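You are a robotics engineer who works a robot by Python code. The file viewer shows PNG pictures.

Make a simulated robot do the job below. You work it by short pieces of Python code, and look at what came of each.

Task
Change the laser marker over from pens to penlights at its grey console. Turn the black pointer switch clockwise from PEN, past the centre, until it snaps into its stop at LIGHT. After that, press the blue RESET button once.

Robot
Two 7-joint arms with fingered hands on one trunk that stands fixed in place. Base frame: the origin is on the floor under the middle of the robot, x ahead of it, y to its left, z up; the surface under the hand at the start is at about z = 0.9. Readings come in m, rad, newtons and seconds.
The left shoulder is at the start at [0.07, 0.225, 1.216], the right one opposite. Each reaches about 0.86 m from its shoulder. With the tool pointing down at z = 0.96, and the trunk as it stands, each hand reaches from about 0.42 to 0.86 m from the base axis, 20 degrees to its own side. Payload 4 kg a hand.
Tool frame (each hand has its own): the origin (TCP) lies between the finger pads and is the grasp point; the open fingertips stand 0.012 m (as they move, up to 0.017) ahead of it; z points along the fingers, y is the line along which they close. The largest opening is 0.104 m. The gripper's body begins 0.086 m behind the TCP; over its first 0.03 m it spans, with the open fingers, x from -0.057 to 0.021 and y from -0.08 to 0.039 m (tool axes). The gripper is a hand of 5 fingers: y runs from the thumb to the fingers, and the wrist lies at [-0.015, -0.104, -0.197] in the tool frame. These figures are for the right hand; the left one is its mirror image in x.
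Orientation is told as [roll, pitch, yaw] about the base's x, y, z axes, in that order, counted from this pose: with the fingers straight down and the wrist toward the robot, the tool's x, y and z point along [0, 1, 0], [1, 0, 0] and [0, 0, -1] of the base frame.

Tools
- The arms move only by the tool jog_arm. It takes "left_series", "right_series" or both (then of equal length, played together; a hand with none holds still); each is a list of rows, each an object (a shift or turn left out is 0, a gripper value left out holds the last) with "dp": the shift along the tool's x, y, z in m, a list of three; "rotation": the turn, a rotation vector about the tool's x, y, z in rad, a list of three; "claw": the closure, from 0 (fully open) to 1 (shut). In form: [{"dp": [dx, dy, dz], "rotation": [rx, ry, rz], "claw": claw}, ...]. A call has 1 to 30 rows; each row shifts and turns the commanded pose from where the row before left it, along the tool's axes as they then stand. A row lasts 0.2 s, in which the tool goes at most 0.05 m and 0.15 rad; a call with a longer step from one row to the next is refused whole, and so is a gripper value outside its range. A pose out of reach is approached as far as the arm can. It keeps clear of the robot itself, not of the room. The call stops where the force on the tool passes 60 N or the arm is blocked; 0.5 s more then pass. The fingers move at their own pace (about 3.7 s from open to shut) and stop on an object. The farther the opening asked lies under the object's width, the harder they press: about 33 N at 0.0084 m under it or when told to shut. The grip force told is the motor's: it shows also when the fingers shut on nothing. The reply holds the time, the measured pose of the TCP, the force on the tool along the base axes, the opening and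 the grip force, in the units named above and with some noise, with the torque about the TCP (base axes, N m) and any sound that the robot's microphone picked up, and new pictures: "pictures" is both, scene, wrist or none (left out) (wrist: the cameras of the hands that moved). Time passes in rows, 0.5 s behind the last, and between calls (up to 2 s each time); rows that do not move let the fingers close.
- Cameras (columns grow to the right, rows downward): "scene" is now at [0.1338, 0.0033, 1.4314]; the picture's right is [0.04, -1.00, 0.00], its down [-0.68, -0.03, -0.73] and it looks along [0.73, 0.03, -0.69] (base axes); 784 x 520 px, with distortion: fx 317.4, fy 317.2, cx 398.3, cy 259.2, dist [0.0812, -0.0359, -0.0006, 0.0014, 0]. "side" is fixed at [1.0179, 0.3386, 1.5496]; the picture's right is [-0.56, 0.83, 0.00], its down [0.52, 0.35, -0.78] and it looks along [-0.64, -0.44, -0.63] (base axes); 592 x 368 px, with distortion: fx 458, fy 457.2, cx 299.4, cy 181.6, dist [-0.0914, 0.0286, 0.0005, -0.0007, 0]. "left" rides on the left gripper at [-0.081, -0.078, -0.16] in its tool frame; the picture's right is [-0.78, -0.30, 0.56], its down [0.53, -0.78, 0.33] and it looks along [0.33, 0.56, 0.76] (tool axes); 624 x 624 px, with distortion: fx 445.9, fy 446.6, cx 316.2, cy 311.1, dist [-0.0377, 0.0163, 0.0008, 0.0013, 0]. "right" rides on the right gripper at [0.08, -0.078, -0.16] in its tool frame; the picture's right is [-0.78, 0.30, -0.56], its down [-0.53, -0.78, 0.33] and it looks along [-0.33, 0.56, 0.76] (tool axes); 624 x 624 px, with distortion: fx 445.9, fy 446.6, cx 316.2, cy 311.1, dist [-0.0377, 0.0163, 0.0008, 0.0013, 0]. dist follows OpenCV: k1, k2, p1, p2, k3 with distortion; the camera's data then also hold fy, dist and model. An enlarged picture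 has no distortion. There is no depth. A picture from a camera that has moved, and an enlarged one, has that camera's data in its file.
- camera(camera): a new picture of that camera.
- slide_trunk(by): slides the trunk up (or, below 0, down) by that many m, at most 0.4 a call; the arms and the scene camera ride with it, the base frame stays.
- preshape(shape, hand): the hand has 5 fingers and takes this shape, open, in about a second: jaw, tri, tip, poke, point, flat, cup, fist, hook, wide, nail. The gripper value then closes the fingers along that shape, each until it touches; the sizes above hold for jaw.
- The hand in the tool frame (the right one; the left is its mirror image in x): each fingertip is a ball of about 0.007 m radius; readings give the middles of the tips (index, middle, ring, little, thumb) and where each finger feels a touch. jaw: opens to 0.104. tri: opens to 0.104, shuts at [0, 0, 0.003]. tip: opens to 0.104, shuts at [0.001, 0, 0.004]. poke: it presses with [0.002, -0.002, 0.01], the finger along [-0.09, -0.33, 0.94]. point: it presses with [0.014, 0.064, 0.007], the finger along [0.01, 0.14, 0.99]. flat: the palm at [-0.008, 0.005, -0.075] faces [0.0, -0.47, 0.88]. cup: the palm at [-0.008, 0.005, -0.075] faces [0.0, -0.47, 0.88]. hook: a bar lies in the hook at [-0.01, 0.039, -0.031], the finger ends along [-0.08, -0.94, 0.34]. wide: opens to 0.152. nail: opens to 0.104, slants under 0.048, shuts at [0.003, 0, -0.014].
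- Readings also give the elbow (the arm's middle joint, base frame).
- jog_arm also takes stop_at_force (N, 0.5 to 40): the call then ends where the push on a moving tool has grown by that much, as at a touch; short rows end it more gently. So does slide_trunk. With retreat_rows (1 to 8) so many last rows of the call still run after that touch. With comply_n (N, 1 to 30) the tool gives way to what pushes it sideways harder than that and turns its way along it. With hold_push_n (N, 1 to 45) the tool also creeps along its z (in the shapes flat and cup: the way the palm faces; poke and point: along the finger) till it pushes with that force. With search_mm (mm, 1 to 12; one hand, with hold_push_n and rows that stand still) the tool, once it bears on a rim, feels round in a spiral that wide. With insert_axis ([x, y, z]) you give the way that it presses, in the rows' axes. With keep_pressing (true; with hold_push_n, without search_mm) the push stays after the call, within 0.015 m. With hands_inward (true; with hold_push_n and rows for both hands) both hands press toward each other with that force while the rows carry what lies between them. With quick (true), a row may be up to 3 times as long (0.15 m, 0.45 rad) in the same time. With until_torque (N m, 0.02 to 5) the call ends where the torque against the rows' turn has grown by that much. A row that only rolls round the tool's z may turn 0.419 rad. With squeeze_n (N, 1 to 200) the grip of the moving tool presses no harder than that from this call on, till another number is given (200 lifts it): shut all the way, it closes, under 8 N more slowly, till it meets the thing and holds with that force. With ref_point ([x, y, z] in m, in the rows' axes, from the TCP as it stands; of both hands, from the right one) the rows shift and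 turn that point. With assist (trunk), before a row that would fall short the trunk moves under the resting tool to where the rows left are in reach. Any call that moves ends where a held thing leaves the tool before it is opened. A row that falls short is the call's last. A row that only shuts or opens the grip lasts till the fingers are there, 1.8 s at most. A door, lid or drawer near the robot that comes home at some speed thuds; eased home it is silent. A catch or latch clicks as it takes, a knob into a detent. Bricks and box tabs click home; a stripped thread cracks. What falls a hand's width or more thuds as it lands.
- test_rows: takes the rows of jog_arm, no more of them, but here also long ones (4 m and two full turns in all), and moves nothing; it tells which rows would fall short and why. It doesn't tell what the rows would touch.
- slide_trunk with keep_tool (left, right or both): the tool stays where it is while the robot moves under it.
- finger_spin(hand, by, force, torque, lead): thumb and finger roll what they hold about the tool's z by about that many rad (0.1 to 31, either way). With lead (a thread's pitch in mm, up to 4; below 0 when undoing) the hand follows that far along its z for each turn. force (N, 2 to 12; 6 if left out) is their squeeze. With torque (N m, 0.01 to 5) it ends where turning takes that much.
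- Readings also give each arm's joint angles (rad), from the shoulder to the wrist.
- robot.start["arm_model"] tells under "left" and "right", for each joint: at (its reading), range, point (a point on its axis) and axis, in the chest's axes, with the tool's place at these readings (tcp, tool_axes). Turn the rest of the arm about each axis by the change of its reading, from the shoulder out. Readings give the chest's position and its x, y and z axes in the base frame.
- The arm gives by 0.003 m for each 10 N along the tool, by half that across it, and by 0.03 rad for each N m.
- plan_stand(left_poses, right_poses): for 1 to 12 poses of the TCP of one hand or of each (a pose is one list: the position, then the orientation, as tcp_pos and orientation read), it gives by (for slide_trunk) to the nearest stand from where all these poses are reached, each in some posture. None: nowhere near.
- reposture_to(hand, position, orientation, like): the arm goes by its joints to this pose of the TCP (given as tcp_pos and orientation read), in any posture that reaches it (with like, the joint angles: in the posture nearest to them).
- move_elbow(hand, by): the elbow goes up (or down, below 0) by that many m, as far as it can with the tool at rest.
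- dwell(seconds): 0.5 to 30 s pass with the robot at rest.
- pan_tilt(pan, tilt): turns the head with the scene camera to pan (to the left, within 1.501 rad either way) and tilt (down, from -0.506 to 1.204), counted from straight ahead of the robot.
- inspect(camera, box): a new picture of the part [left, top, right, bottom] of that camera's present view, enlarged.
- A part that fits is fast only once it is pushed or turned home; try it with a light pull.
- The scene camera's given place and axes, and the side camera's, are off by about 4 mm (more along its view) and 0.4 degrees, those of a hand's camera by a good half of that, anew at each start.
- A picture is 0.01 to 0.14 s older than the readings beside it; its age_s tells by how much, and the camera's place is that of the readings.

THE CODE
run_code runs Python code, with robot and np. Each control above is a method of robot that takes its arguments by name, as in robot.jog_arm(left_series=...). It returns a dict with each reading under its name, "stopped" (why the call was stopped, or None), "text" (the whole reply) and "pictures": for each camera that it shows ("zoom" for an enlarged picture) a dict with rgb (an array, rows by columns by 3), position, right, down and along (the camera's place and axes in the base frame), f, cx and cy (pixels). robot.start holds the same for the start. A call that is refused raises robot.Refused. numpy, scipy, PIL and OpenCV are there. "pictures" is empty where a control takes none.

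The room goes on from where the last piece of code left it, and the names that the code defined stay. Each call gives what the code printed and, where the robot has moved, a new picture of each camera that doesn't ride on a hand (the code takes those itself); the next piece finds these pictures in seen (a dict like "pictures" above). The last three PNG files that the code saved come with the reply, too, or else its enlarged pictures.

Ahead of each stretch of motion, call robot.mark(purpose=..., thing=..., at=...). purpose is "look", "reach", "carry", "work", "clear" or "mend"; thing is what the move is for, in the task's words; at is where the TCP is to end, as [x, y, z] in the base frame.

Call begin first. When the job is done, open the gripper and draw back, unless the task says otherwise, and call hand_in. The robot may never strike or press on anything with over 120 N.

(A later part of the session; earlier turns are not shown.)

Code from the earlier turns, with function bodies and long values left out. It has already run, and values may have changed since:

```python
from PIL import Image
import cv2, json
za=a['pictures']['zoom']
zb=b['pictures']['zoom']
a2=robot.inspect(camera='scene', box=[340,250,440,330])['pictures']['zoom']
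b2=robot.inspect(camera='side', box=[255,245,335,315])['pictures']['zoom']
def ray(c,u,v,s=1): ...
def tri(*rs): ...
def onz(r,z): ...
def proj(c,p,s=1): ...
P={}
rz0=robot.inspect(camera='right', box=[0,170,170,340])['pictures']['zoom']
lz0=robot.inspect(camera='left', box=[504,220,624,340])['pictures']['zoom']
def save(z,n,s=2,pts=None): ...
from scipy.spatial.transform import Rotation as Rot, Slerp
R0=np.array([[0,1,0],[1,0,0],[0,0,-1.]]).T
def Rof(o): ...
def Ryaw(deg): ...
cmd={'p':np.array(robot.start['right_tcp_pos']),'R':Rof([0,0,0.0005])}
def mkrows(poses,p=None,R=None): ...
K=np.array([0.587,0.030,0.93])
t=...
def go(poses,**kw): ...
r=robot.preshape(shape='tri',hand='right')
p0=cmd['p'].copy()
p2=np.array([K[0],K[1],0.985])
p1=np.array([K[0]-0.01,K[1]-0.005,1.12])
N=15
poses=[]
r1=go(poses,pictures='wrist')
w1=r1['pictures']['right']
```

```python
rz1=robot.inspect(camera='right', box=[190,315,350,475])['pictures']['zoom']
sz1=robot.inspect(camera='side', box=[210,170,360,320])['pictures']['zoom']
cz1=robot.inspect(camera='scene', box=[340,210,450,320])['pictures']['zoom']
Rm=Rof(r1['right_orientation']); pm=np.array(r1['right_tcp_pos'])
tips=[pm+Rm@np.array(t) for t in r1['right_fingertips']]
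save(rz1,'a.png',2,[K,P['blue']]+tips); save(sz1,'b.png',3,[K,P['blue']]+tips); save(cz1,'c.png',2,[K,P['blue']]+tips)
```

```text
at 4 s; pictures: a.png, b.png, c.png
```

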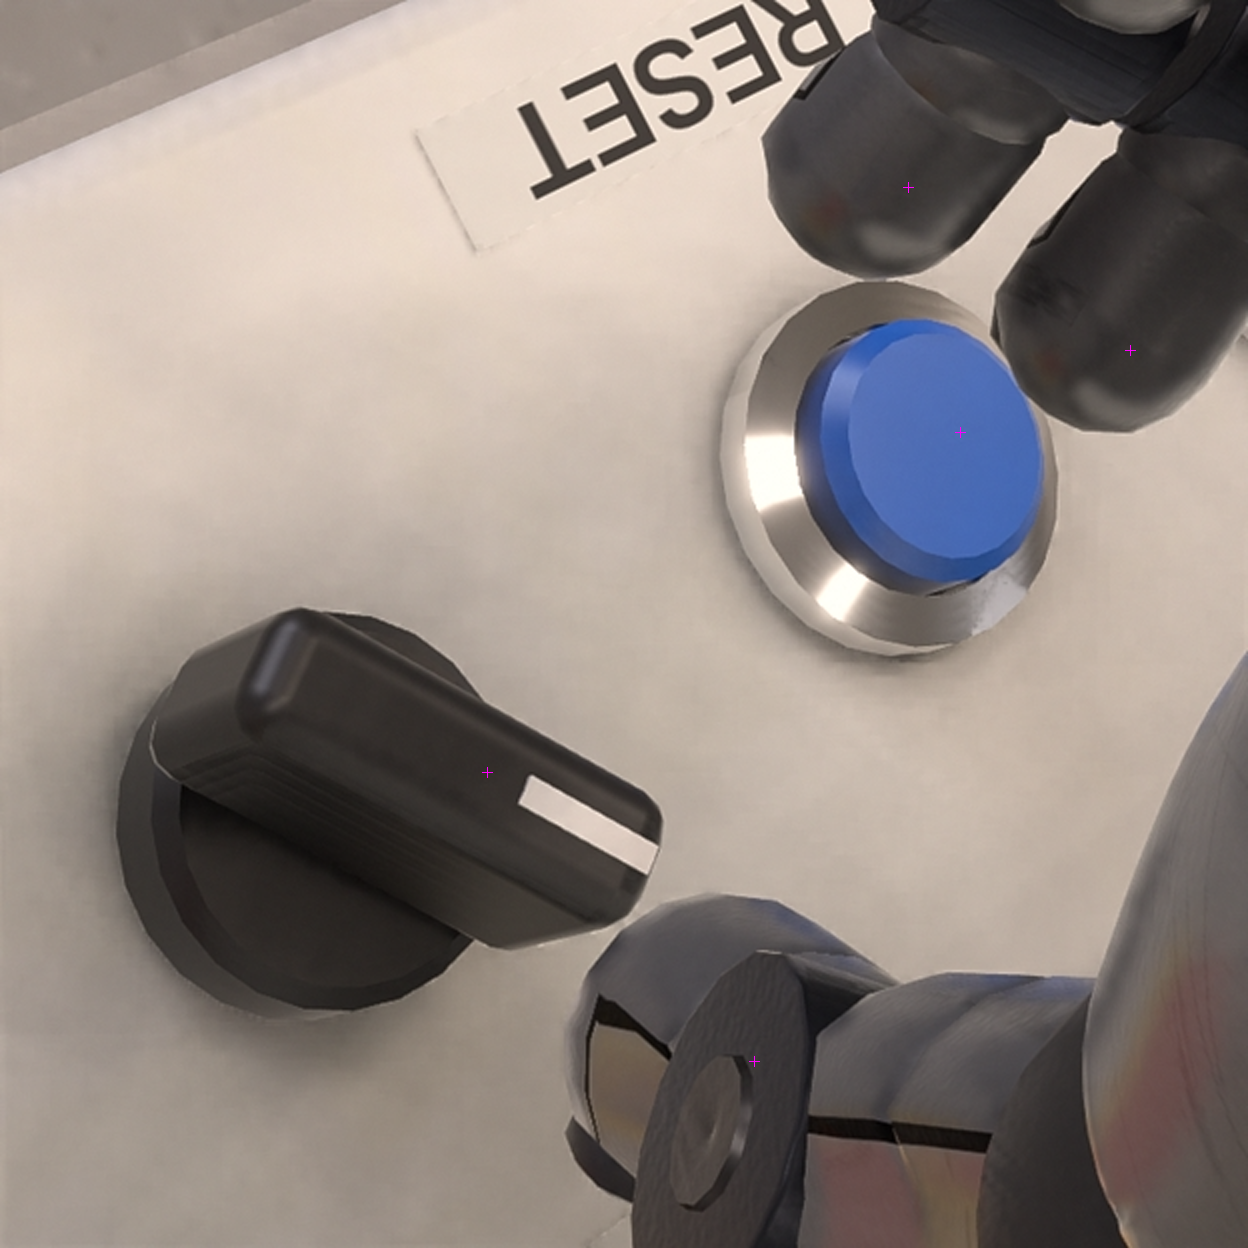

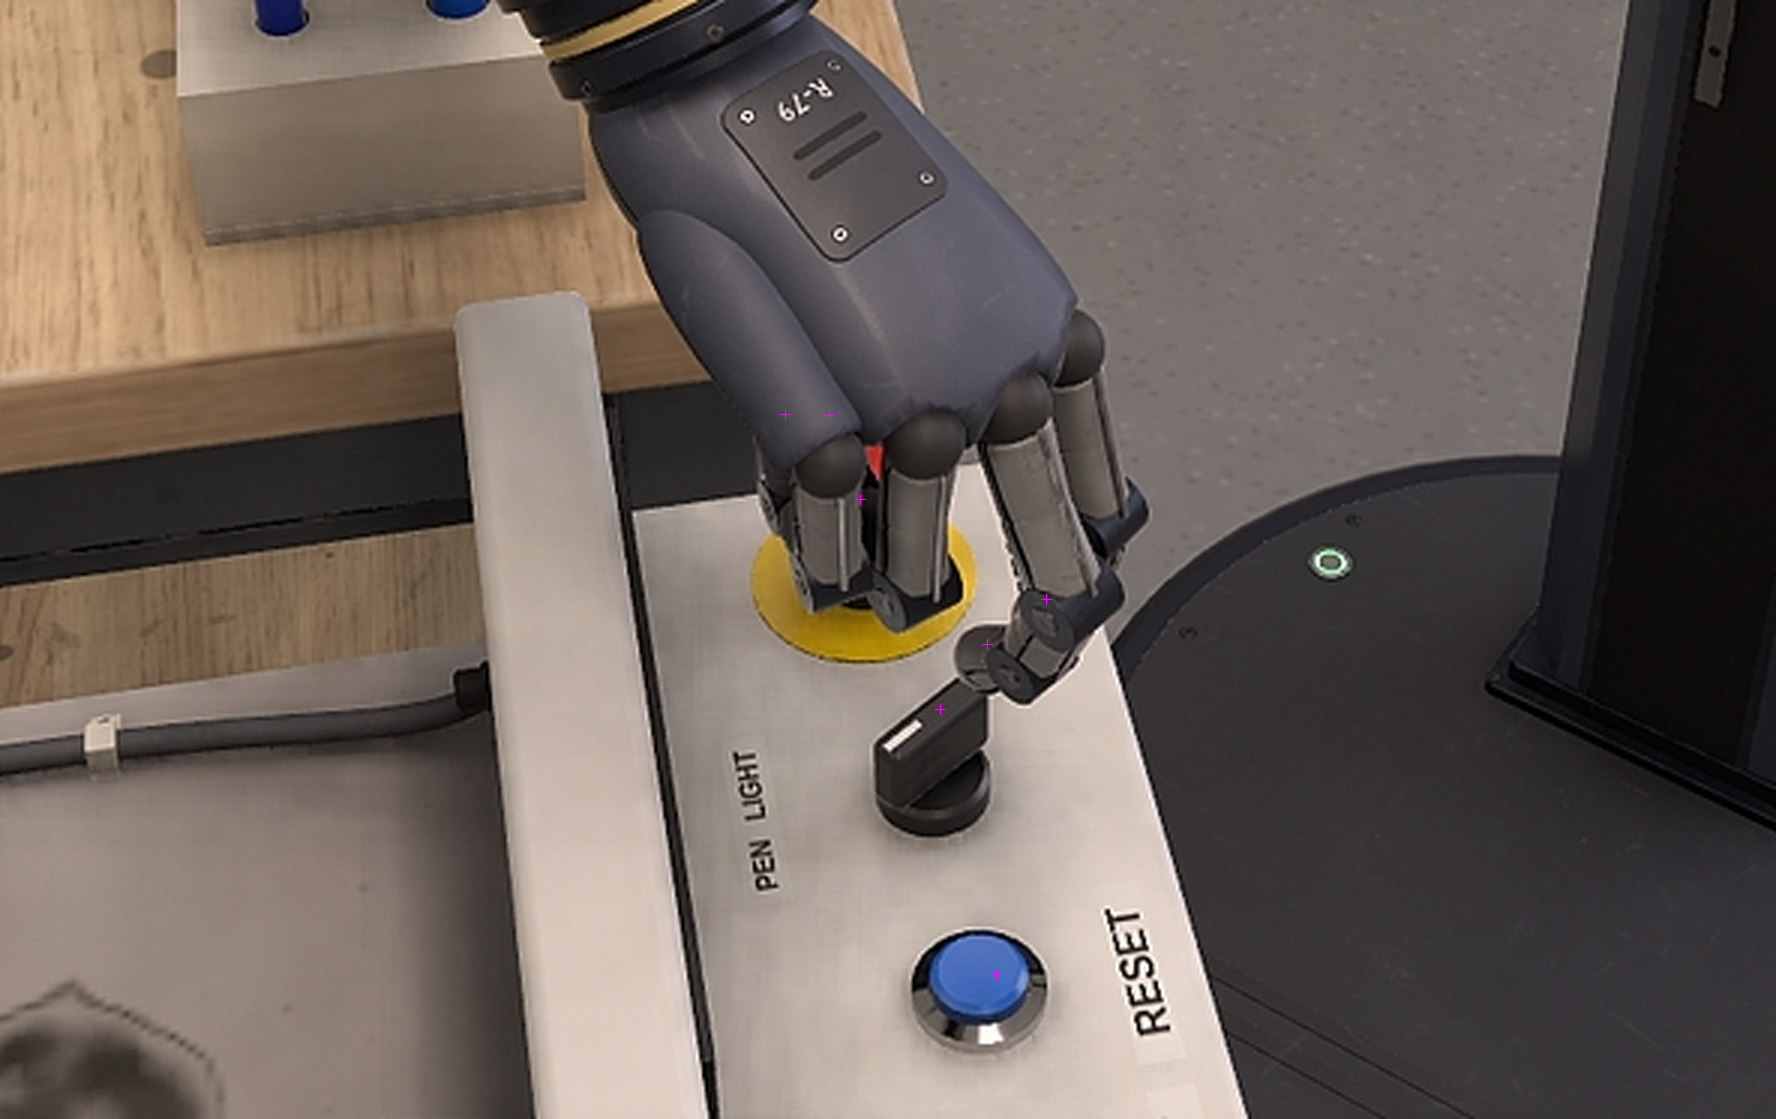

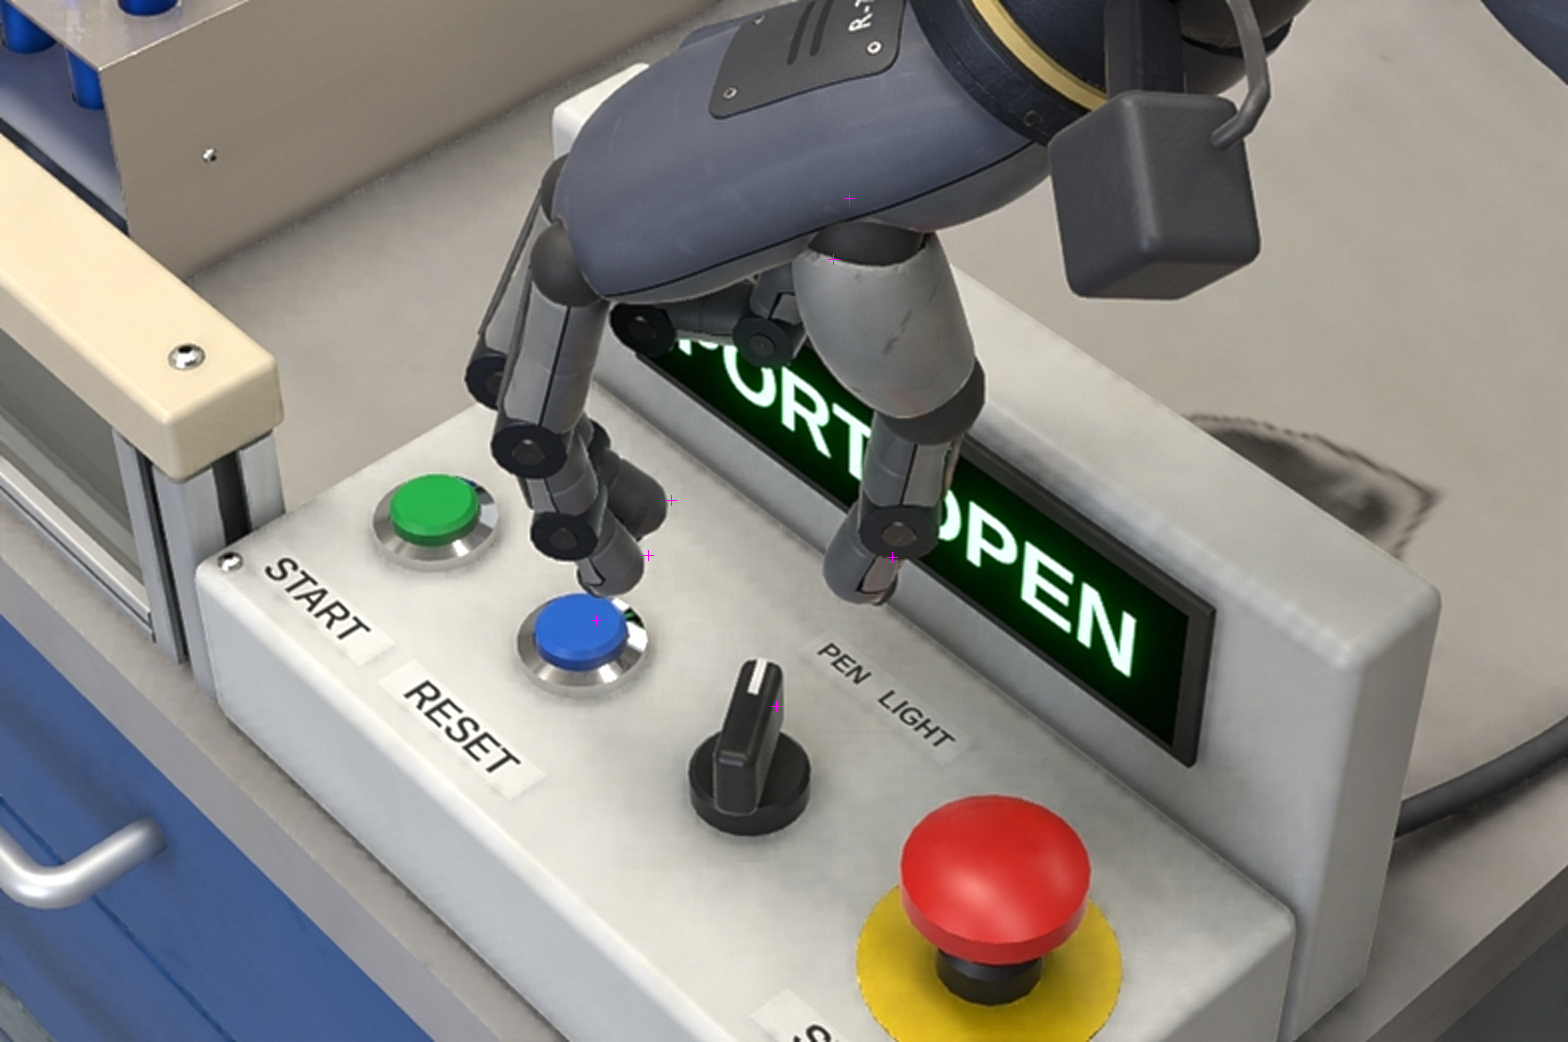

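```python
off={'w':np.array([-40,-17]),'s':np.array([1,14]),'c':np.array([-36,9])}
def tri3(w,s,c):
    rs=[]
    if w is not None: rs.append(ray(rz1,*(np.array(w)-off['w']*0.85),2))
    if s is not None: rs.append(ray(sz1,*(np.array(s)-off['s']),3))
    if c is not None: rs.append(ray(cz1,*(np.array(c)-off['c']),2))
    return tri(*rs)
print('knob',tri3((464,760),(931,716),(748,706)))
print('mark_in',tri3((524,790),(918,724),(754,693)))
print('mark_out',tri3((652,860),(888,749),(762,660)))
print('blue',tri3((942,445),(979,973),(581,626)))
print('base',tri3((335,810),(933,780),(749,772)))
A=onz(ray(rz1,652,860,2),0.93);B=onz(ray(rz1,275,660,2),0.93);d=A-B;print((A+B)/2,np.linalg.norm(d),np.degrees(np.arctan2(d[1],d[0])))
print('two wrist views mark_out',tri(ray(rz1,652,860,2),ray(rz0,53,190,2)))
n=np.array([np.cos(np.radians(-43)),np.sin(np.radians(-43)),0])
D,e=tri3(None,(585,296),(1345,665));print('disp corner',D,e,(D-K)@n)
```

```text
knob (array([0.5875, 0.0285, 0.9323]), [0.0011, 0.0009, 0.0003])
mark_in (array([0.5917, 0.0275, 0.9326]), [0.0011, 0.0008, 0.0005])
mark_out (array([0.602 , 0.026 , 0.9327]), [0.0008, 0.0006, 0.0005])
blue (array([0.6303, 0.071 , 0.9132]), [0.0013, 0.0005, 0.0011])
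base (array([0.5881, 0.0287, 0.9096]), [0.0009, 0.0005, 0.0005])
[0.5855 0.0302 0.93  ] 0.030573758972637522 -8.96110155834702
two wrist views mark_out (array([0.59  , 0.0209, 0.9538]), [0.0012, 0.0012])
disp corner [ 0.5595 -0.0962  0.9813] [0.0006, 0.0006] 0.06597607696858367
at 4 s; pictures: none, as the robot has not moved
```

```python
K=np.array([0.5877,0.0286,0.9323]); Bl=np.array([0.6303,0.0712,0.913])
q,e=tri3(None,(918,598),(645,315)); ringPIP=Rm.T@(q-pm); print('ring PIP tool',ringPIP,e)
for nm,px in [('littlePIP',(835,585)),('littleMCP',(830,465))]:
    o,d=ray(sz1,*(np.array(px)-off['s']),3); o=Rm.T@(o-pm); d=Rm.T@d
    for x in (-0.040,-0.043,-0.046,-0.049): print(nm,o+d*(x-o[0])/d[0])
for tilt in (0,8,12):
  for yaw in (80,47,30,14,0):
    R=Ryaw(yaw)@Rot.from_rotvec([0,-np.radians(tilt),0]).as_matrix()
    print(tilt,yaw,[ (round(float((R@np.array(p))@n),3),round(float(0.925+(R@np.array(p))[2]),3)) for p in (ringPIP,[-0.044,0.025,-0.05],[-0.048,0.02,-0.08],[-0.057,-0.06,-0.1])])
```

```text
ring PIP tool [-0.0311  0.0259 -0.0321] [0.0008, 0.0008]
littlePIP [-0.04    0.0087 -0.0304]
littlePIP [-0.043   0.012  -0.0352]
littlePIP [-0.046   0.0153 -0.04  ]
littlePIP [-0.049   0.0186 -0.0448]
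littleMCP [-0.04    0.0085 -0.0663]
littleMCP [-0.043   0.0118 -0.0708]
littleMCP [-0.046   0.0151 -0.0753]
littleMCP [-0.049   0.0184 -0.0798]
0 80 [(0.012, 0.957), (0.023, 0.975), (0.029, 1.005), (0.08, 1.025)]
0 47 [(0.031, 0.957), (0.044, 0.975), (0.048, 1.005), (0.057, 1.025)]
0 30 [(0.037, 0.957), (0.049, 0.975), (0.052, 1.005), (0.037, 1.025)]
0 14 [(0.04, 0.957), (0.051, 0.975), (0.051, 1.005), (0.015, 1.025)]
0 0 [(0.04, 0.957), (0.048, 0.975), (0.047, 1.005), (-0.005, 1.025)]
8 80 [(0.008, 0.961), (0.017, 0.981), (0.02, 1.011), (0.068, 1.032)]
8 47 [(0.026, 0.961), (0.037, 0.981), (0.036, 1.011), (0.043, 1.032)]
8 30 [(0.033, 0.961), (0.042, 0.981), (0.041, 1.011), (0.023, 1.032)]
8 14 [(0.036, 0.961), (0.044, 0.981), (0.041, 1.011), (0.003, 1.032)]
8 0 [(0.037, 0.961), (0.043, 0.981), (0.039, 1.011), (-0.015, 1.032)]
12 80 [(0.006, 0.963), (0.014, 0.983), (0.015, 1.013), (0.062, 1.035)]
12 47 [(0.024, 0.963), (0.033, 0.983), (0.03, 1.013), (0.035, 1.035)]
12 30 [(0.03, 0.963), (0.039, 0.983), (0.035, 1.013), (0.016, 1.035)]
12 14 [(0.034, 0.963), (0.041, 0.983), (0.036, 1.013), (-0.003, 1.035)]
12 0 [(0.035, 0.963), (0.041, 0.983), (0.035, 1.013), (-0.02, 1.035)]
at 4 s; pictures: none, as the robot has not moved
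```

```python
def Rg(yaw,tilt=6): return Ryaw(yaw)@Rot.from_rotvec([0,-np.radians(tilt),0]).as_matrix()
G=np.array([K[0],K[1],0.9222])
def grasp(yaw,dz=0):
    R=Rg(yaw); return G+[0,0,dz]-R@np.array([0,0,0.0035]),R
robot.mark(purpose='reach',thing='black pointer switch',at=grasp(80.3)[0].round(4).tolist())
p0=cmd['p'].copy(); pg,_=grasp(80.3); N=8; poses=[]
for i in range(1,N+1):
    u=i/N; s=u*u*(3-2*u); h=min(1,s*1.6)
    poses.append((np.r_[p0[:2]+(pg-p0)[:2]*h,p0[2]+(pg[2]-p0[2])*s],Rg(80+0.3*h,6*h),0.75))
r=go(poses,stop_at_force=6)
if r['stopped'] is None:
    r=go([(pg,Rg(80.3),1.0)],squeeze_n=20,pictures='wrist')
z1=robot.inspect(camera='right', box=[190,300,390,500])['pictures']['zoom']; save(z1,'a.png',1)
z2=robot.inspect(camera='side', box=[210,190,360,320])['pictures']['zoom']; save(z2,'b.png',2)
z3=robot.inspect(camera='scene', box=[340,220,450,330])['pictures']['zoom']; save(z3,'c.png',1)
```

```text
time: 7.4
right_tcp_pos: [0.5886, 0.0281, 0.9267]
right_orientation: [-0.104, -0.002, 1.406]
right_contact_force: [0.6, -1.1, -0.3]
right_ft_torque: [0.0, 0.0, 0.01]
right_finger_gap: 0.0236
right_finger_force: 0.1
right_shape: tri
right_fingertips: [[0.0081, 0.0202, 0.0047], [-0.0094, 0.0198, 0.0033], [-0.025, -0.0076, -0.0552], [-0.0371, -0.0081, -0.0621], [-0.0001, -0.0208, 0.003]]
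right_joint angles: [1.204, 0.333, -1.279, 1.346, 1.422, -1.028, -0.548]
right_elbow: [0.3676, -0.3167, 1.1064]
right joints allow a turn about the tool's z of: [3.142, -1.222]
time: 8.9
right_tcp_pos: [0.5889, 0.0306, 0.927]
right_orientation: [-0.102, -0.006, 1.405]
right_contact_force: [0.8, 2.7, 0.7]
right_mean force: [0.34, 0.99, 0.36]
right_ft_torque: [0.11, 0.02, -0.08]
right_finger_gap: 0.0022
right_finger_force: 20.5
right_shape: tri
right_fingertips: [[0.0099, 0.0074, 0.0049], [-0.0096, 0.0076, 0.0047], [-0.0258, -0.0073, -0.0599], [-0.0359, -0.0077, -0.0658], [0.0001, -0.0109, 0.0026]]
right_touch: [[0.0096, 0.0048, 0.007], [-0.0097, 0.0033, 0.0041], -, -, [0.0, -0.0053, 0.0034]]
right_joint angles: [1.203, 0.332, -1.278, 1.344, 1.426, -1.026, -0.55]
right_elbow: [0.3676, -0.3167, 1.1064]
right joints allow a turn about the tool's z of: [3.142, -1.222]
at 9 s; pictures: scene, side, a.png, b.png, c.png
```

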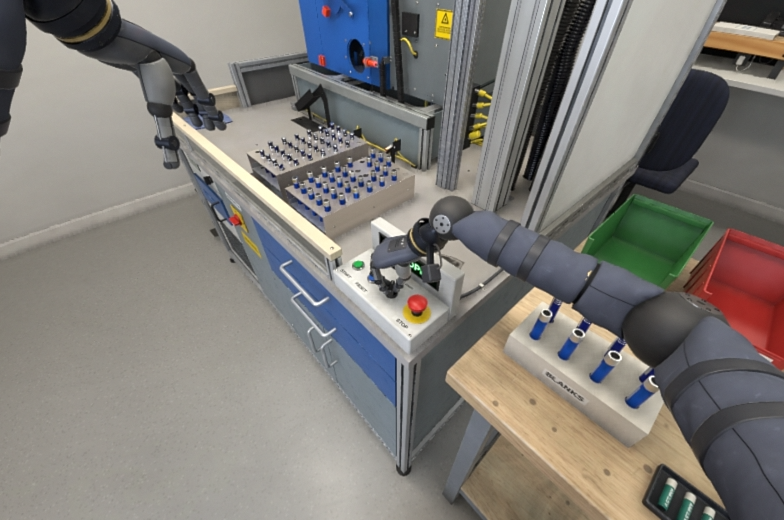

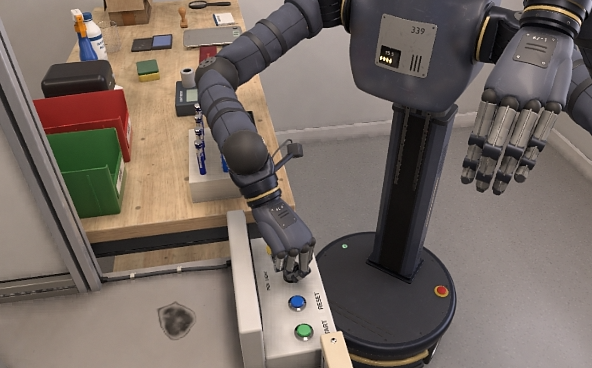

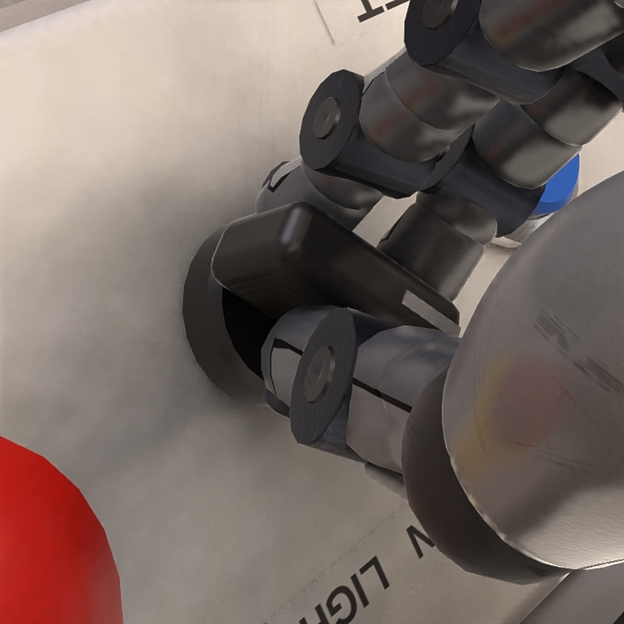

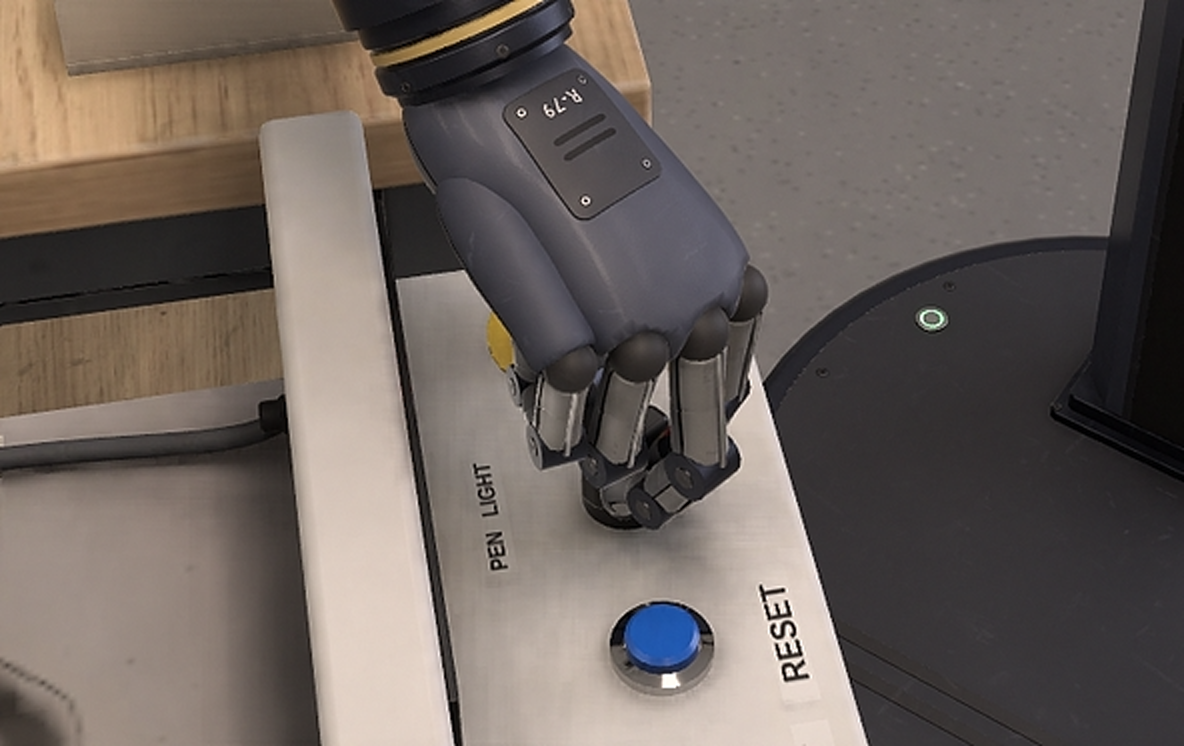

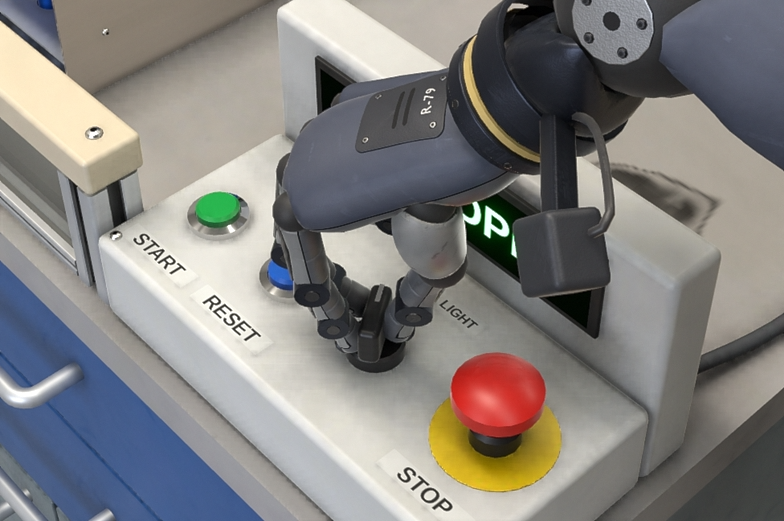

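```python
cmd['p']=np.array([0.5886,0.0304,0.9267])
AX=np.array([0.5882,0.0292,0.922])
def turned(deg,p,R):
    Q=Rot.from_euler('z',-deg,degrees=True).as_matrix(); return AX+Q@(p-AX),Q@R
pS,RS=cmd['p'].copy(),cmd['R'].copy()
robot.mark(purpose='work',thing='black pointer switch',at=turned(67,pS,RS)[0].round(4).tolist())
steps=np.array([2,4,5,5,5,5,5,5,5,5,5,4,4,3,3,2.]); print(steps.sum())
r=go([turned(a,pS,RS) for a in np.cumsum(steps)],until_torque=0.5)
def look():
    global z1,z2,z3
    z1=robot.inspect(camera='right', box=[190,300,390,500])['pictures']['zoom']; save(z1,'a.png',1)
    z2=robot.inspect(camera='side', box=[220,200,370,330])['pictures']['zoom']; save(z2,'b.png',2)
    z3=robot.inspect(camera='scene', box=[340,220,450,330])['pictures']['zoom']; save(z3,'c.png',1)
look()
```

```text
67.0
time: 12.6
right_tcp_pos: [0.5889, 0.0279, 0.9269]
right_orientation: [-0.104, 0.001, 0.227]
right_contact_force: [-0.6, -1.7, 3.4]
right_ft_torque: [0.07, -0.05, 0.03]
right_finger_gap: 0.0006
right_finger_force: 19.9
right_shape: tri
right_fingertips: [[0.0082, 0.0089, 0.005], [-0.0096, 0.0076, 0.0036], [-0.0246, -0.004, -0.0662], [-0.037, -0.0052, -0.0701], [0.0007, -0.012, 0.0029]]
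right_touch: [[0.0088, 0.0048, 0.0065], [-0.0095, 0.0025, 0.0049], -, -, [0.0011, -0.0071, 0.0031]]
right_joint angles: [1.178, 0.222, -1.342, 1.548, 0.581, -1.428, 1.002]
right_elbow: [0.3718, -0.2801, 1.096]
right joints allow a turn about the tool's z of: [1.571, -2.094]
heard: click
at 13 s; pictures: scene, side, a.png, b.png, c.png
```

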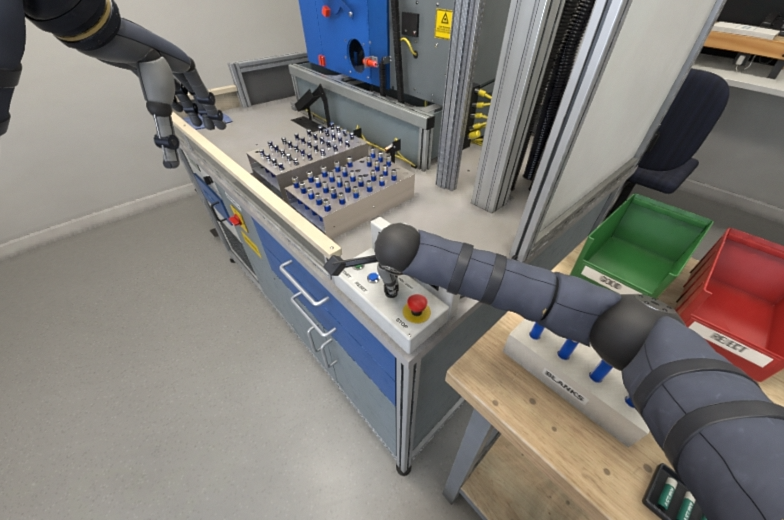

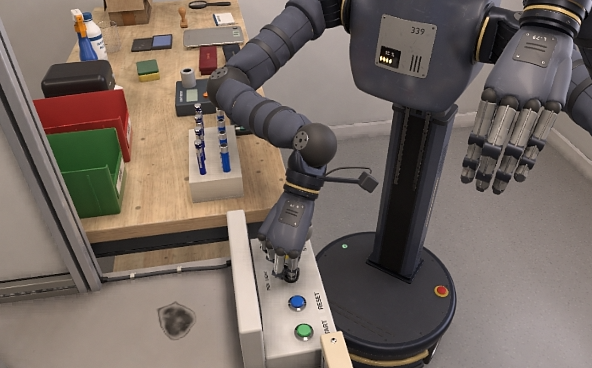

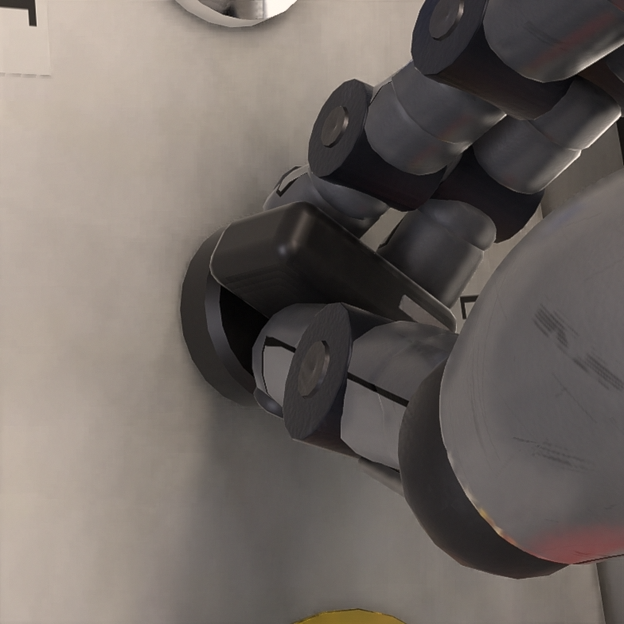

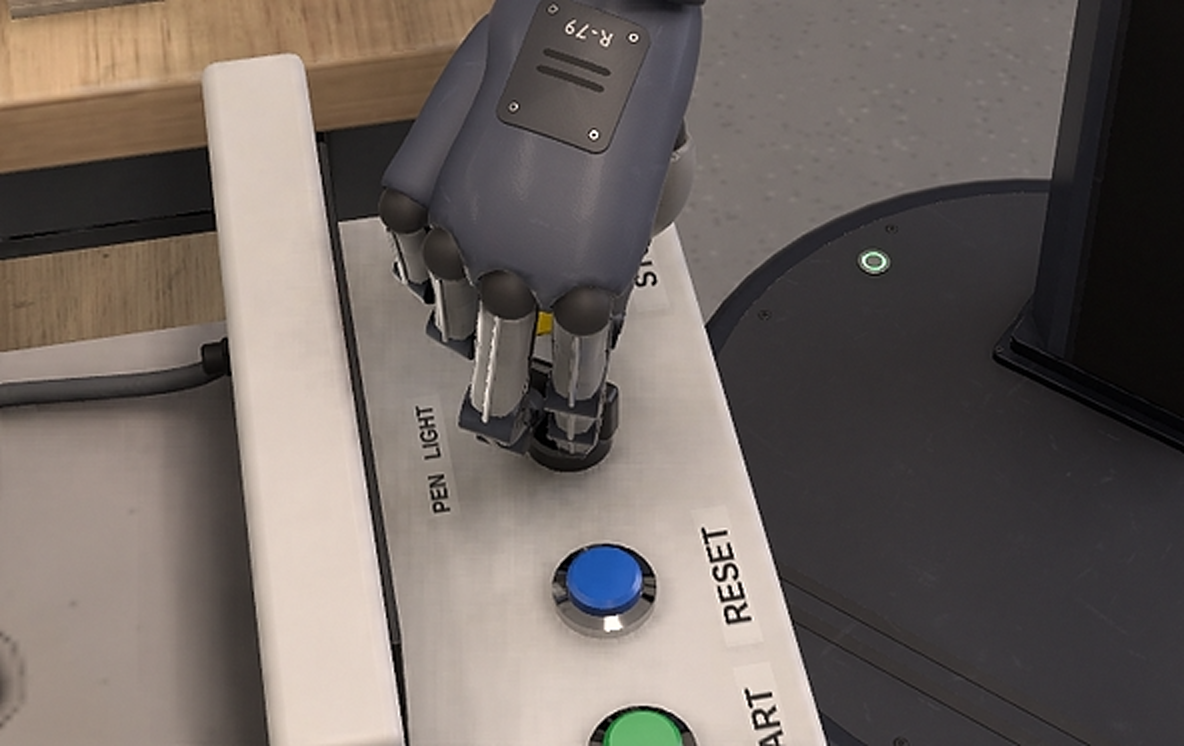

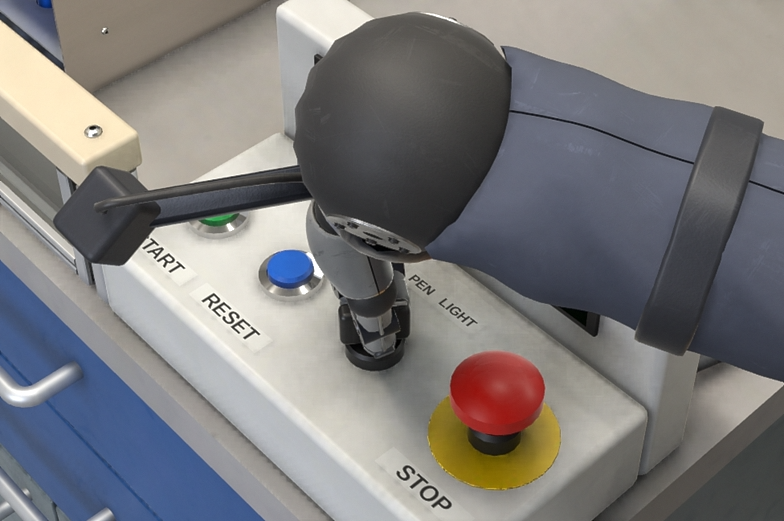

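```python
robot.mark(purpose='work',thing='black pointer switch',at=turned(73,pS,RS)[0].round(4).tolist())
r=go([turned(67+a,pS,RS) for a in (1.5,3,4.5,6,7)],until_torque=0.15)
look()
```

```text
time: 14.0
right_tcp_pos: [0.5888, 0.0279, 0.9269]
right_orientation: [-0.105, -0.002, 0.113]
right_contact_force: [0.3, -1.2, 0.9]
right_ft_torque: [0.04, -0.08, 0.09]
right_finger_gap: 0.0006
right_finger_force: 20.2
right_shape: tri
right_fingertips: [[0.0078, 0.0066, 0.0057], [-0.0079, 0.0079, 0.0046], [-0.0246, -0.004, -0.0662], [-0.037, -0.0052, -0.0701], [-0.0006, -0.0117, 0.0031]]
right_touch: [[0.0098, 0.0038, 0.0062], [-0.0086, 0.0042, 0.0041], -, -, [0.0009, -0.0075, 0.0033]]
right_joint angles: [1.175, 0.185, -1.337, 1.524, 0.546, -1.508, 1.098]
right_elbow: [0.3714, -0.2661, 1.0931]
right joints allow a turn about the tool's z of: [1.396, -2.094]
at 14 s; pictures: scene, side, a.png, b.png, c.png
```

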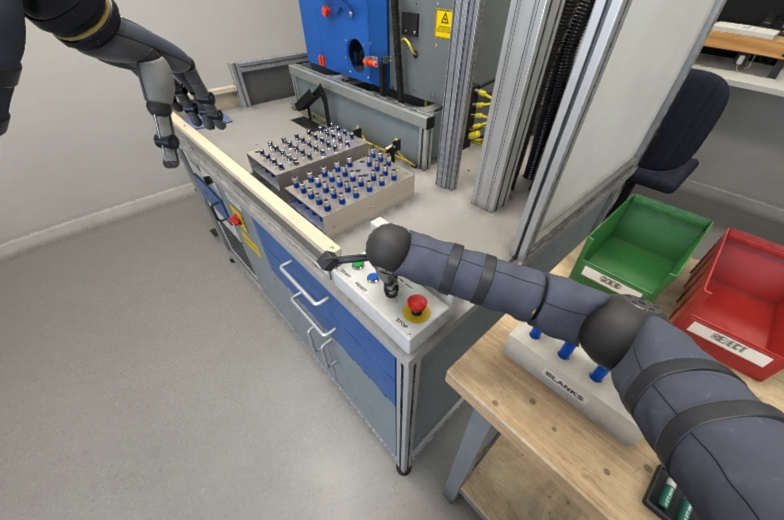

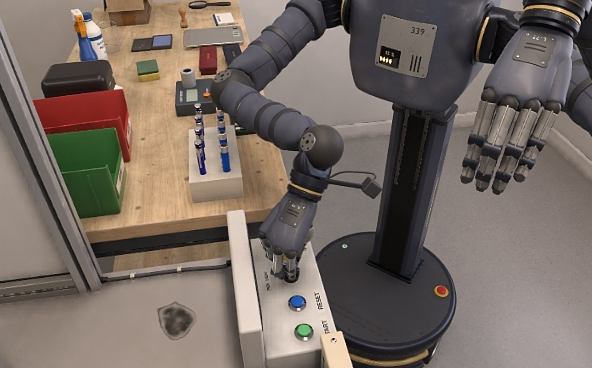

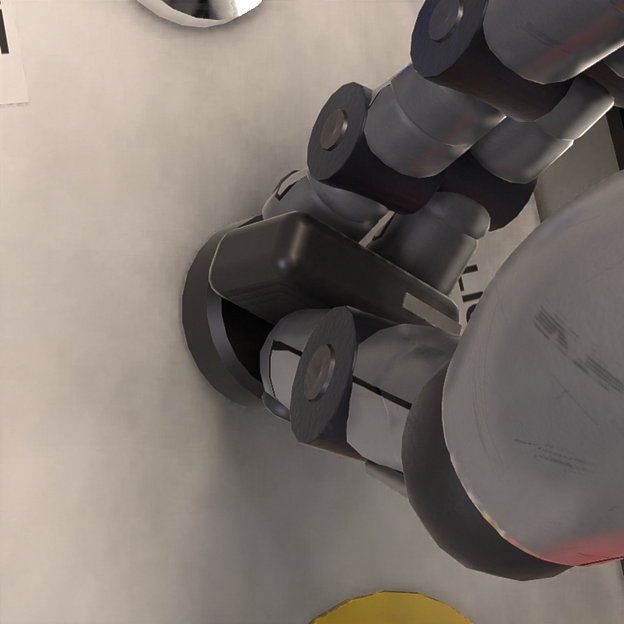

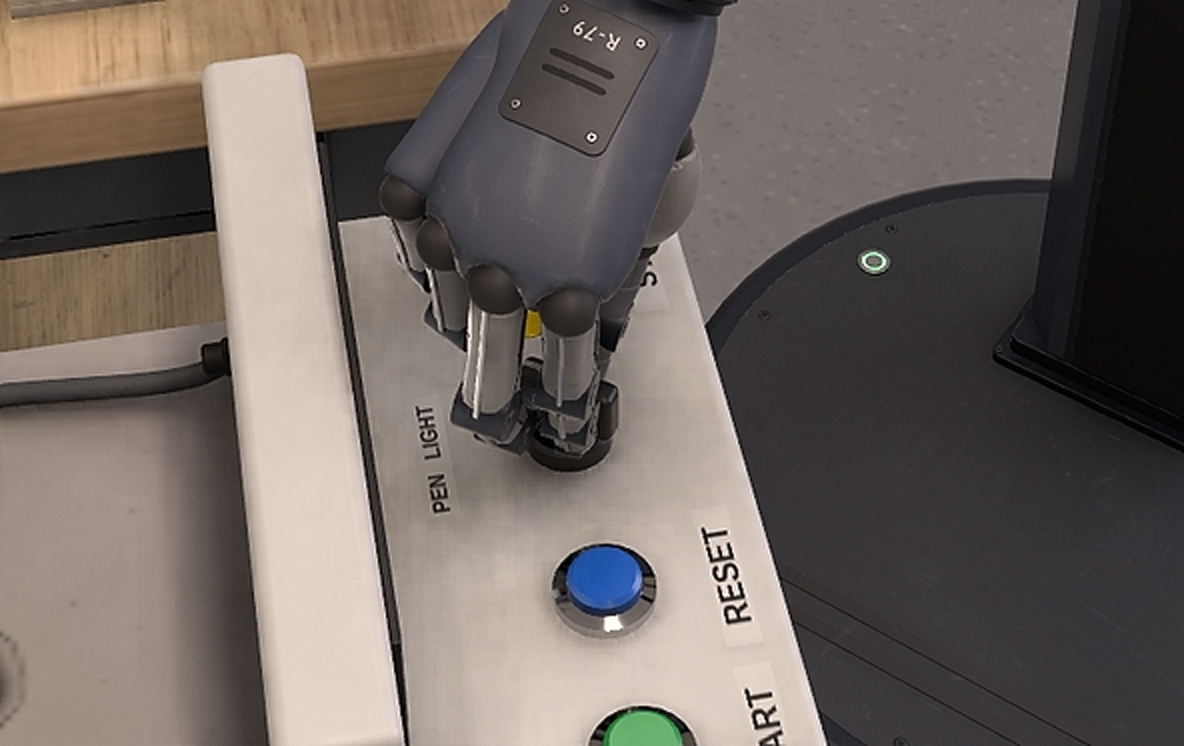

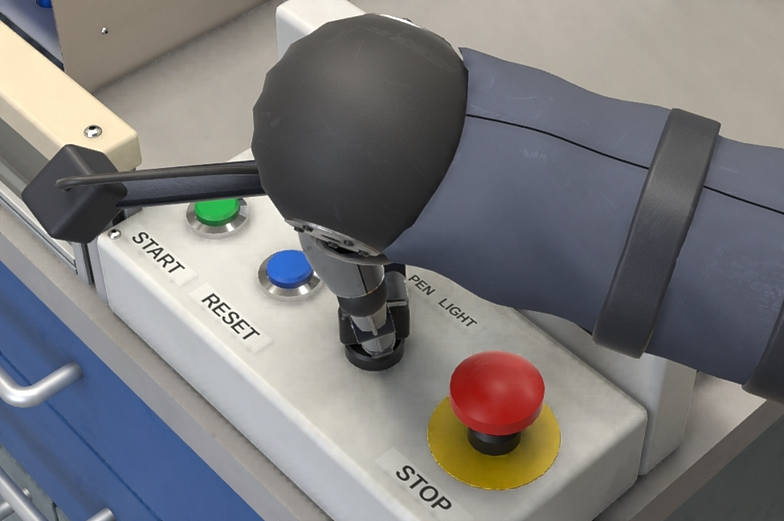

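```python
p0,Rr=cmd['p'].copy(),cmd['R'].copy()
robot.mark(purpose='clear',thing='black pointer switch',at=[round(p0[0],4),round(p0[1],4),0.955])
r=go([(p0,Rr,0.75),(p0+[0,0,0.004],Rr),(p0+[0,0,0.015],Rr),(p0+[0,0,0.028],Rr)])
tipP=np.array([0.002,-0.002,0.01]); Rp=Rg(6.3,5)
pp=Bl-Rp@tipP
robot.mark(purpose='reach',thing='blue RESET button',at=pp.round(4).tolist())
p0=cmd['p'].copy(); p2=np.r_[pp[:2],0.96]; N=5
poses=[]
for i in range(1,N+1):
    u=i/N; s=u*u*(3-2*u); poses.append((p0+(p2-p0)*s+[0,0,0.005*np.sin(np.pi*u)],Rg(6.3,6-s)))
r=go(poses)
r2=robot.preshape(shape='poke',hand='right'); print(r2['text'])
look()
```

```text
time: 16.2
right_tcp_pos: [0.5882, 0.0278, 0.9561]
right_orientation: [-0.106, 0.002, 0.109]
right_contact_force: [0.8, -0.4, -0.3]
right_ft_torque: [0.0, 0.01, 0.0]
right_finger_gap: 0.0247
right_finger_force: 0.1
right_shape: tri
right_fingertips: [[0.008, 0.0197, 0.0035], [-0.0074, 0.0197, 0.0038], [-0.0251, -0.0064, -0.0554], [-0.0348, -0.0088, -0.062], [0.0002, -0.0217, 0.0027]]
right_joint angles: [1.211, 0.182, -1.302, 1.545, 0.579, -1.56, 1.08]
right_elbow: [0.3803, -0.2641, 1.1043]
right joints allow a turn about the tool's z of: [1.571, -2.269]
time: 17.8
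right_tcp_pos: [0.6326, 0.0693, 0.96]
right_orientation: [-0.092, 0.002, 0.11]
right_contact_force: [0.0, 0.2, 1.5]
right_ft_torque: [0.0, -0.02, 0.05]
right_finger_gap: 0.0247
right_finger_force: 0.1
right_shape: tri
right_fingertips: [[0.008, 0.0197, 0.0035], [-0.0074, 0.0197, 0.0038], [-0.0251, -0.0064, -0.0554], [-0.0348, -0.0088, -0.062], [0.0002, -0.0217, 0.0027]]
right_joint angles: [1.269, 0.026, -1.302, 1.25, 0.604, -1.447, 1.011]
right_elbow: [0.3851, -0.2136, 1.1221]
right joints allow a turn about the tool's z of: [0.873, -1.571]
time: 19.4
left_tcp_pos: [0.5454, 0.2743, 1.2522]
left_orientation: [0.002, 0.002, -0.002]
left_contact_force: [0.0, 0.1, 0.1]
left_ft_torque: [0.05, -0.01, -0.01]
left_finger_gap: 0.1037
left_finger_force: 0.1
left_shape: jaw
left_fingertips: [[-0.006, 0.0579, 0.0033], [0.0103, 0.0599, 0.0046], [0.0282, 0.0605, 0.0002], [0.0427, 0.0569, -0.0195], [0.0012, -0.0591, 0.0017]]
left_joint angles: [1.492, 0.775, -0.641, 1.742, 1.107, -1.981, 0.63]
left_elbow: [0.3139, 0.446, 1.2091]
right_tcp_pos: [0.6336, 0.0655, 0.9599]
right_orientation: [-0.092, 0.002, 0.109]
right_contact_force: [0.0, 0.2, -0.1]
right_ft_torque: [0.01, 0.06, -0.01]
right_finger_gap: 0.0001
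right_finger_force: 0.1
right_shape: poke
right_fingertips: [[0.0017, 0.0023, 0.0039], [-0.0081, -0.0028, -0.0425], [-0.0257, -0.0069, -0.0498], [-0.0387, -0.0079, -0.0555], [0.0131, 0.0011, -0.0385]]
right_joint angles: [1.267, 0.028, -1.3, 1.253, 0.602, -1.447, 1.011]
right_elbow: [0.3854, -0.2151, 1.1216]
trunk travel left (down, up): [-0.711, 0.229]
chest position: [0.0016, 0.0, 1.2155]
chest axes: [[1.0, -0.0019, -0.0006], [0.0019, 1.0, 0.0009], [0.0006, -0.0009, 1.0]]
head pan, tilt: [0.038, 0.756]
at 19 s; pictures: scene, side, a.png, b.png, c.png
```

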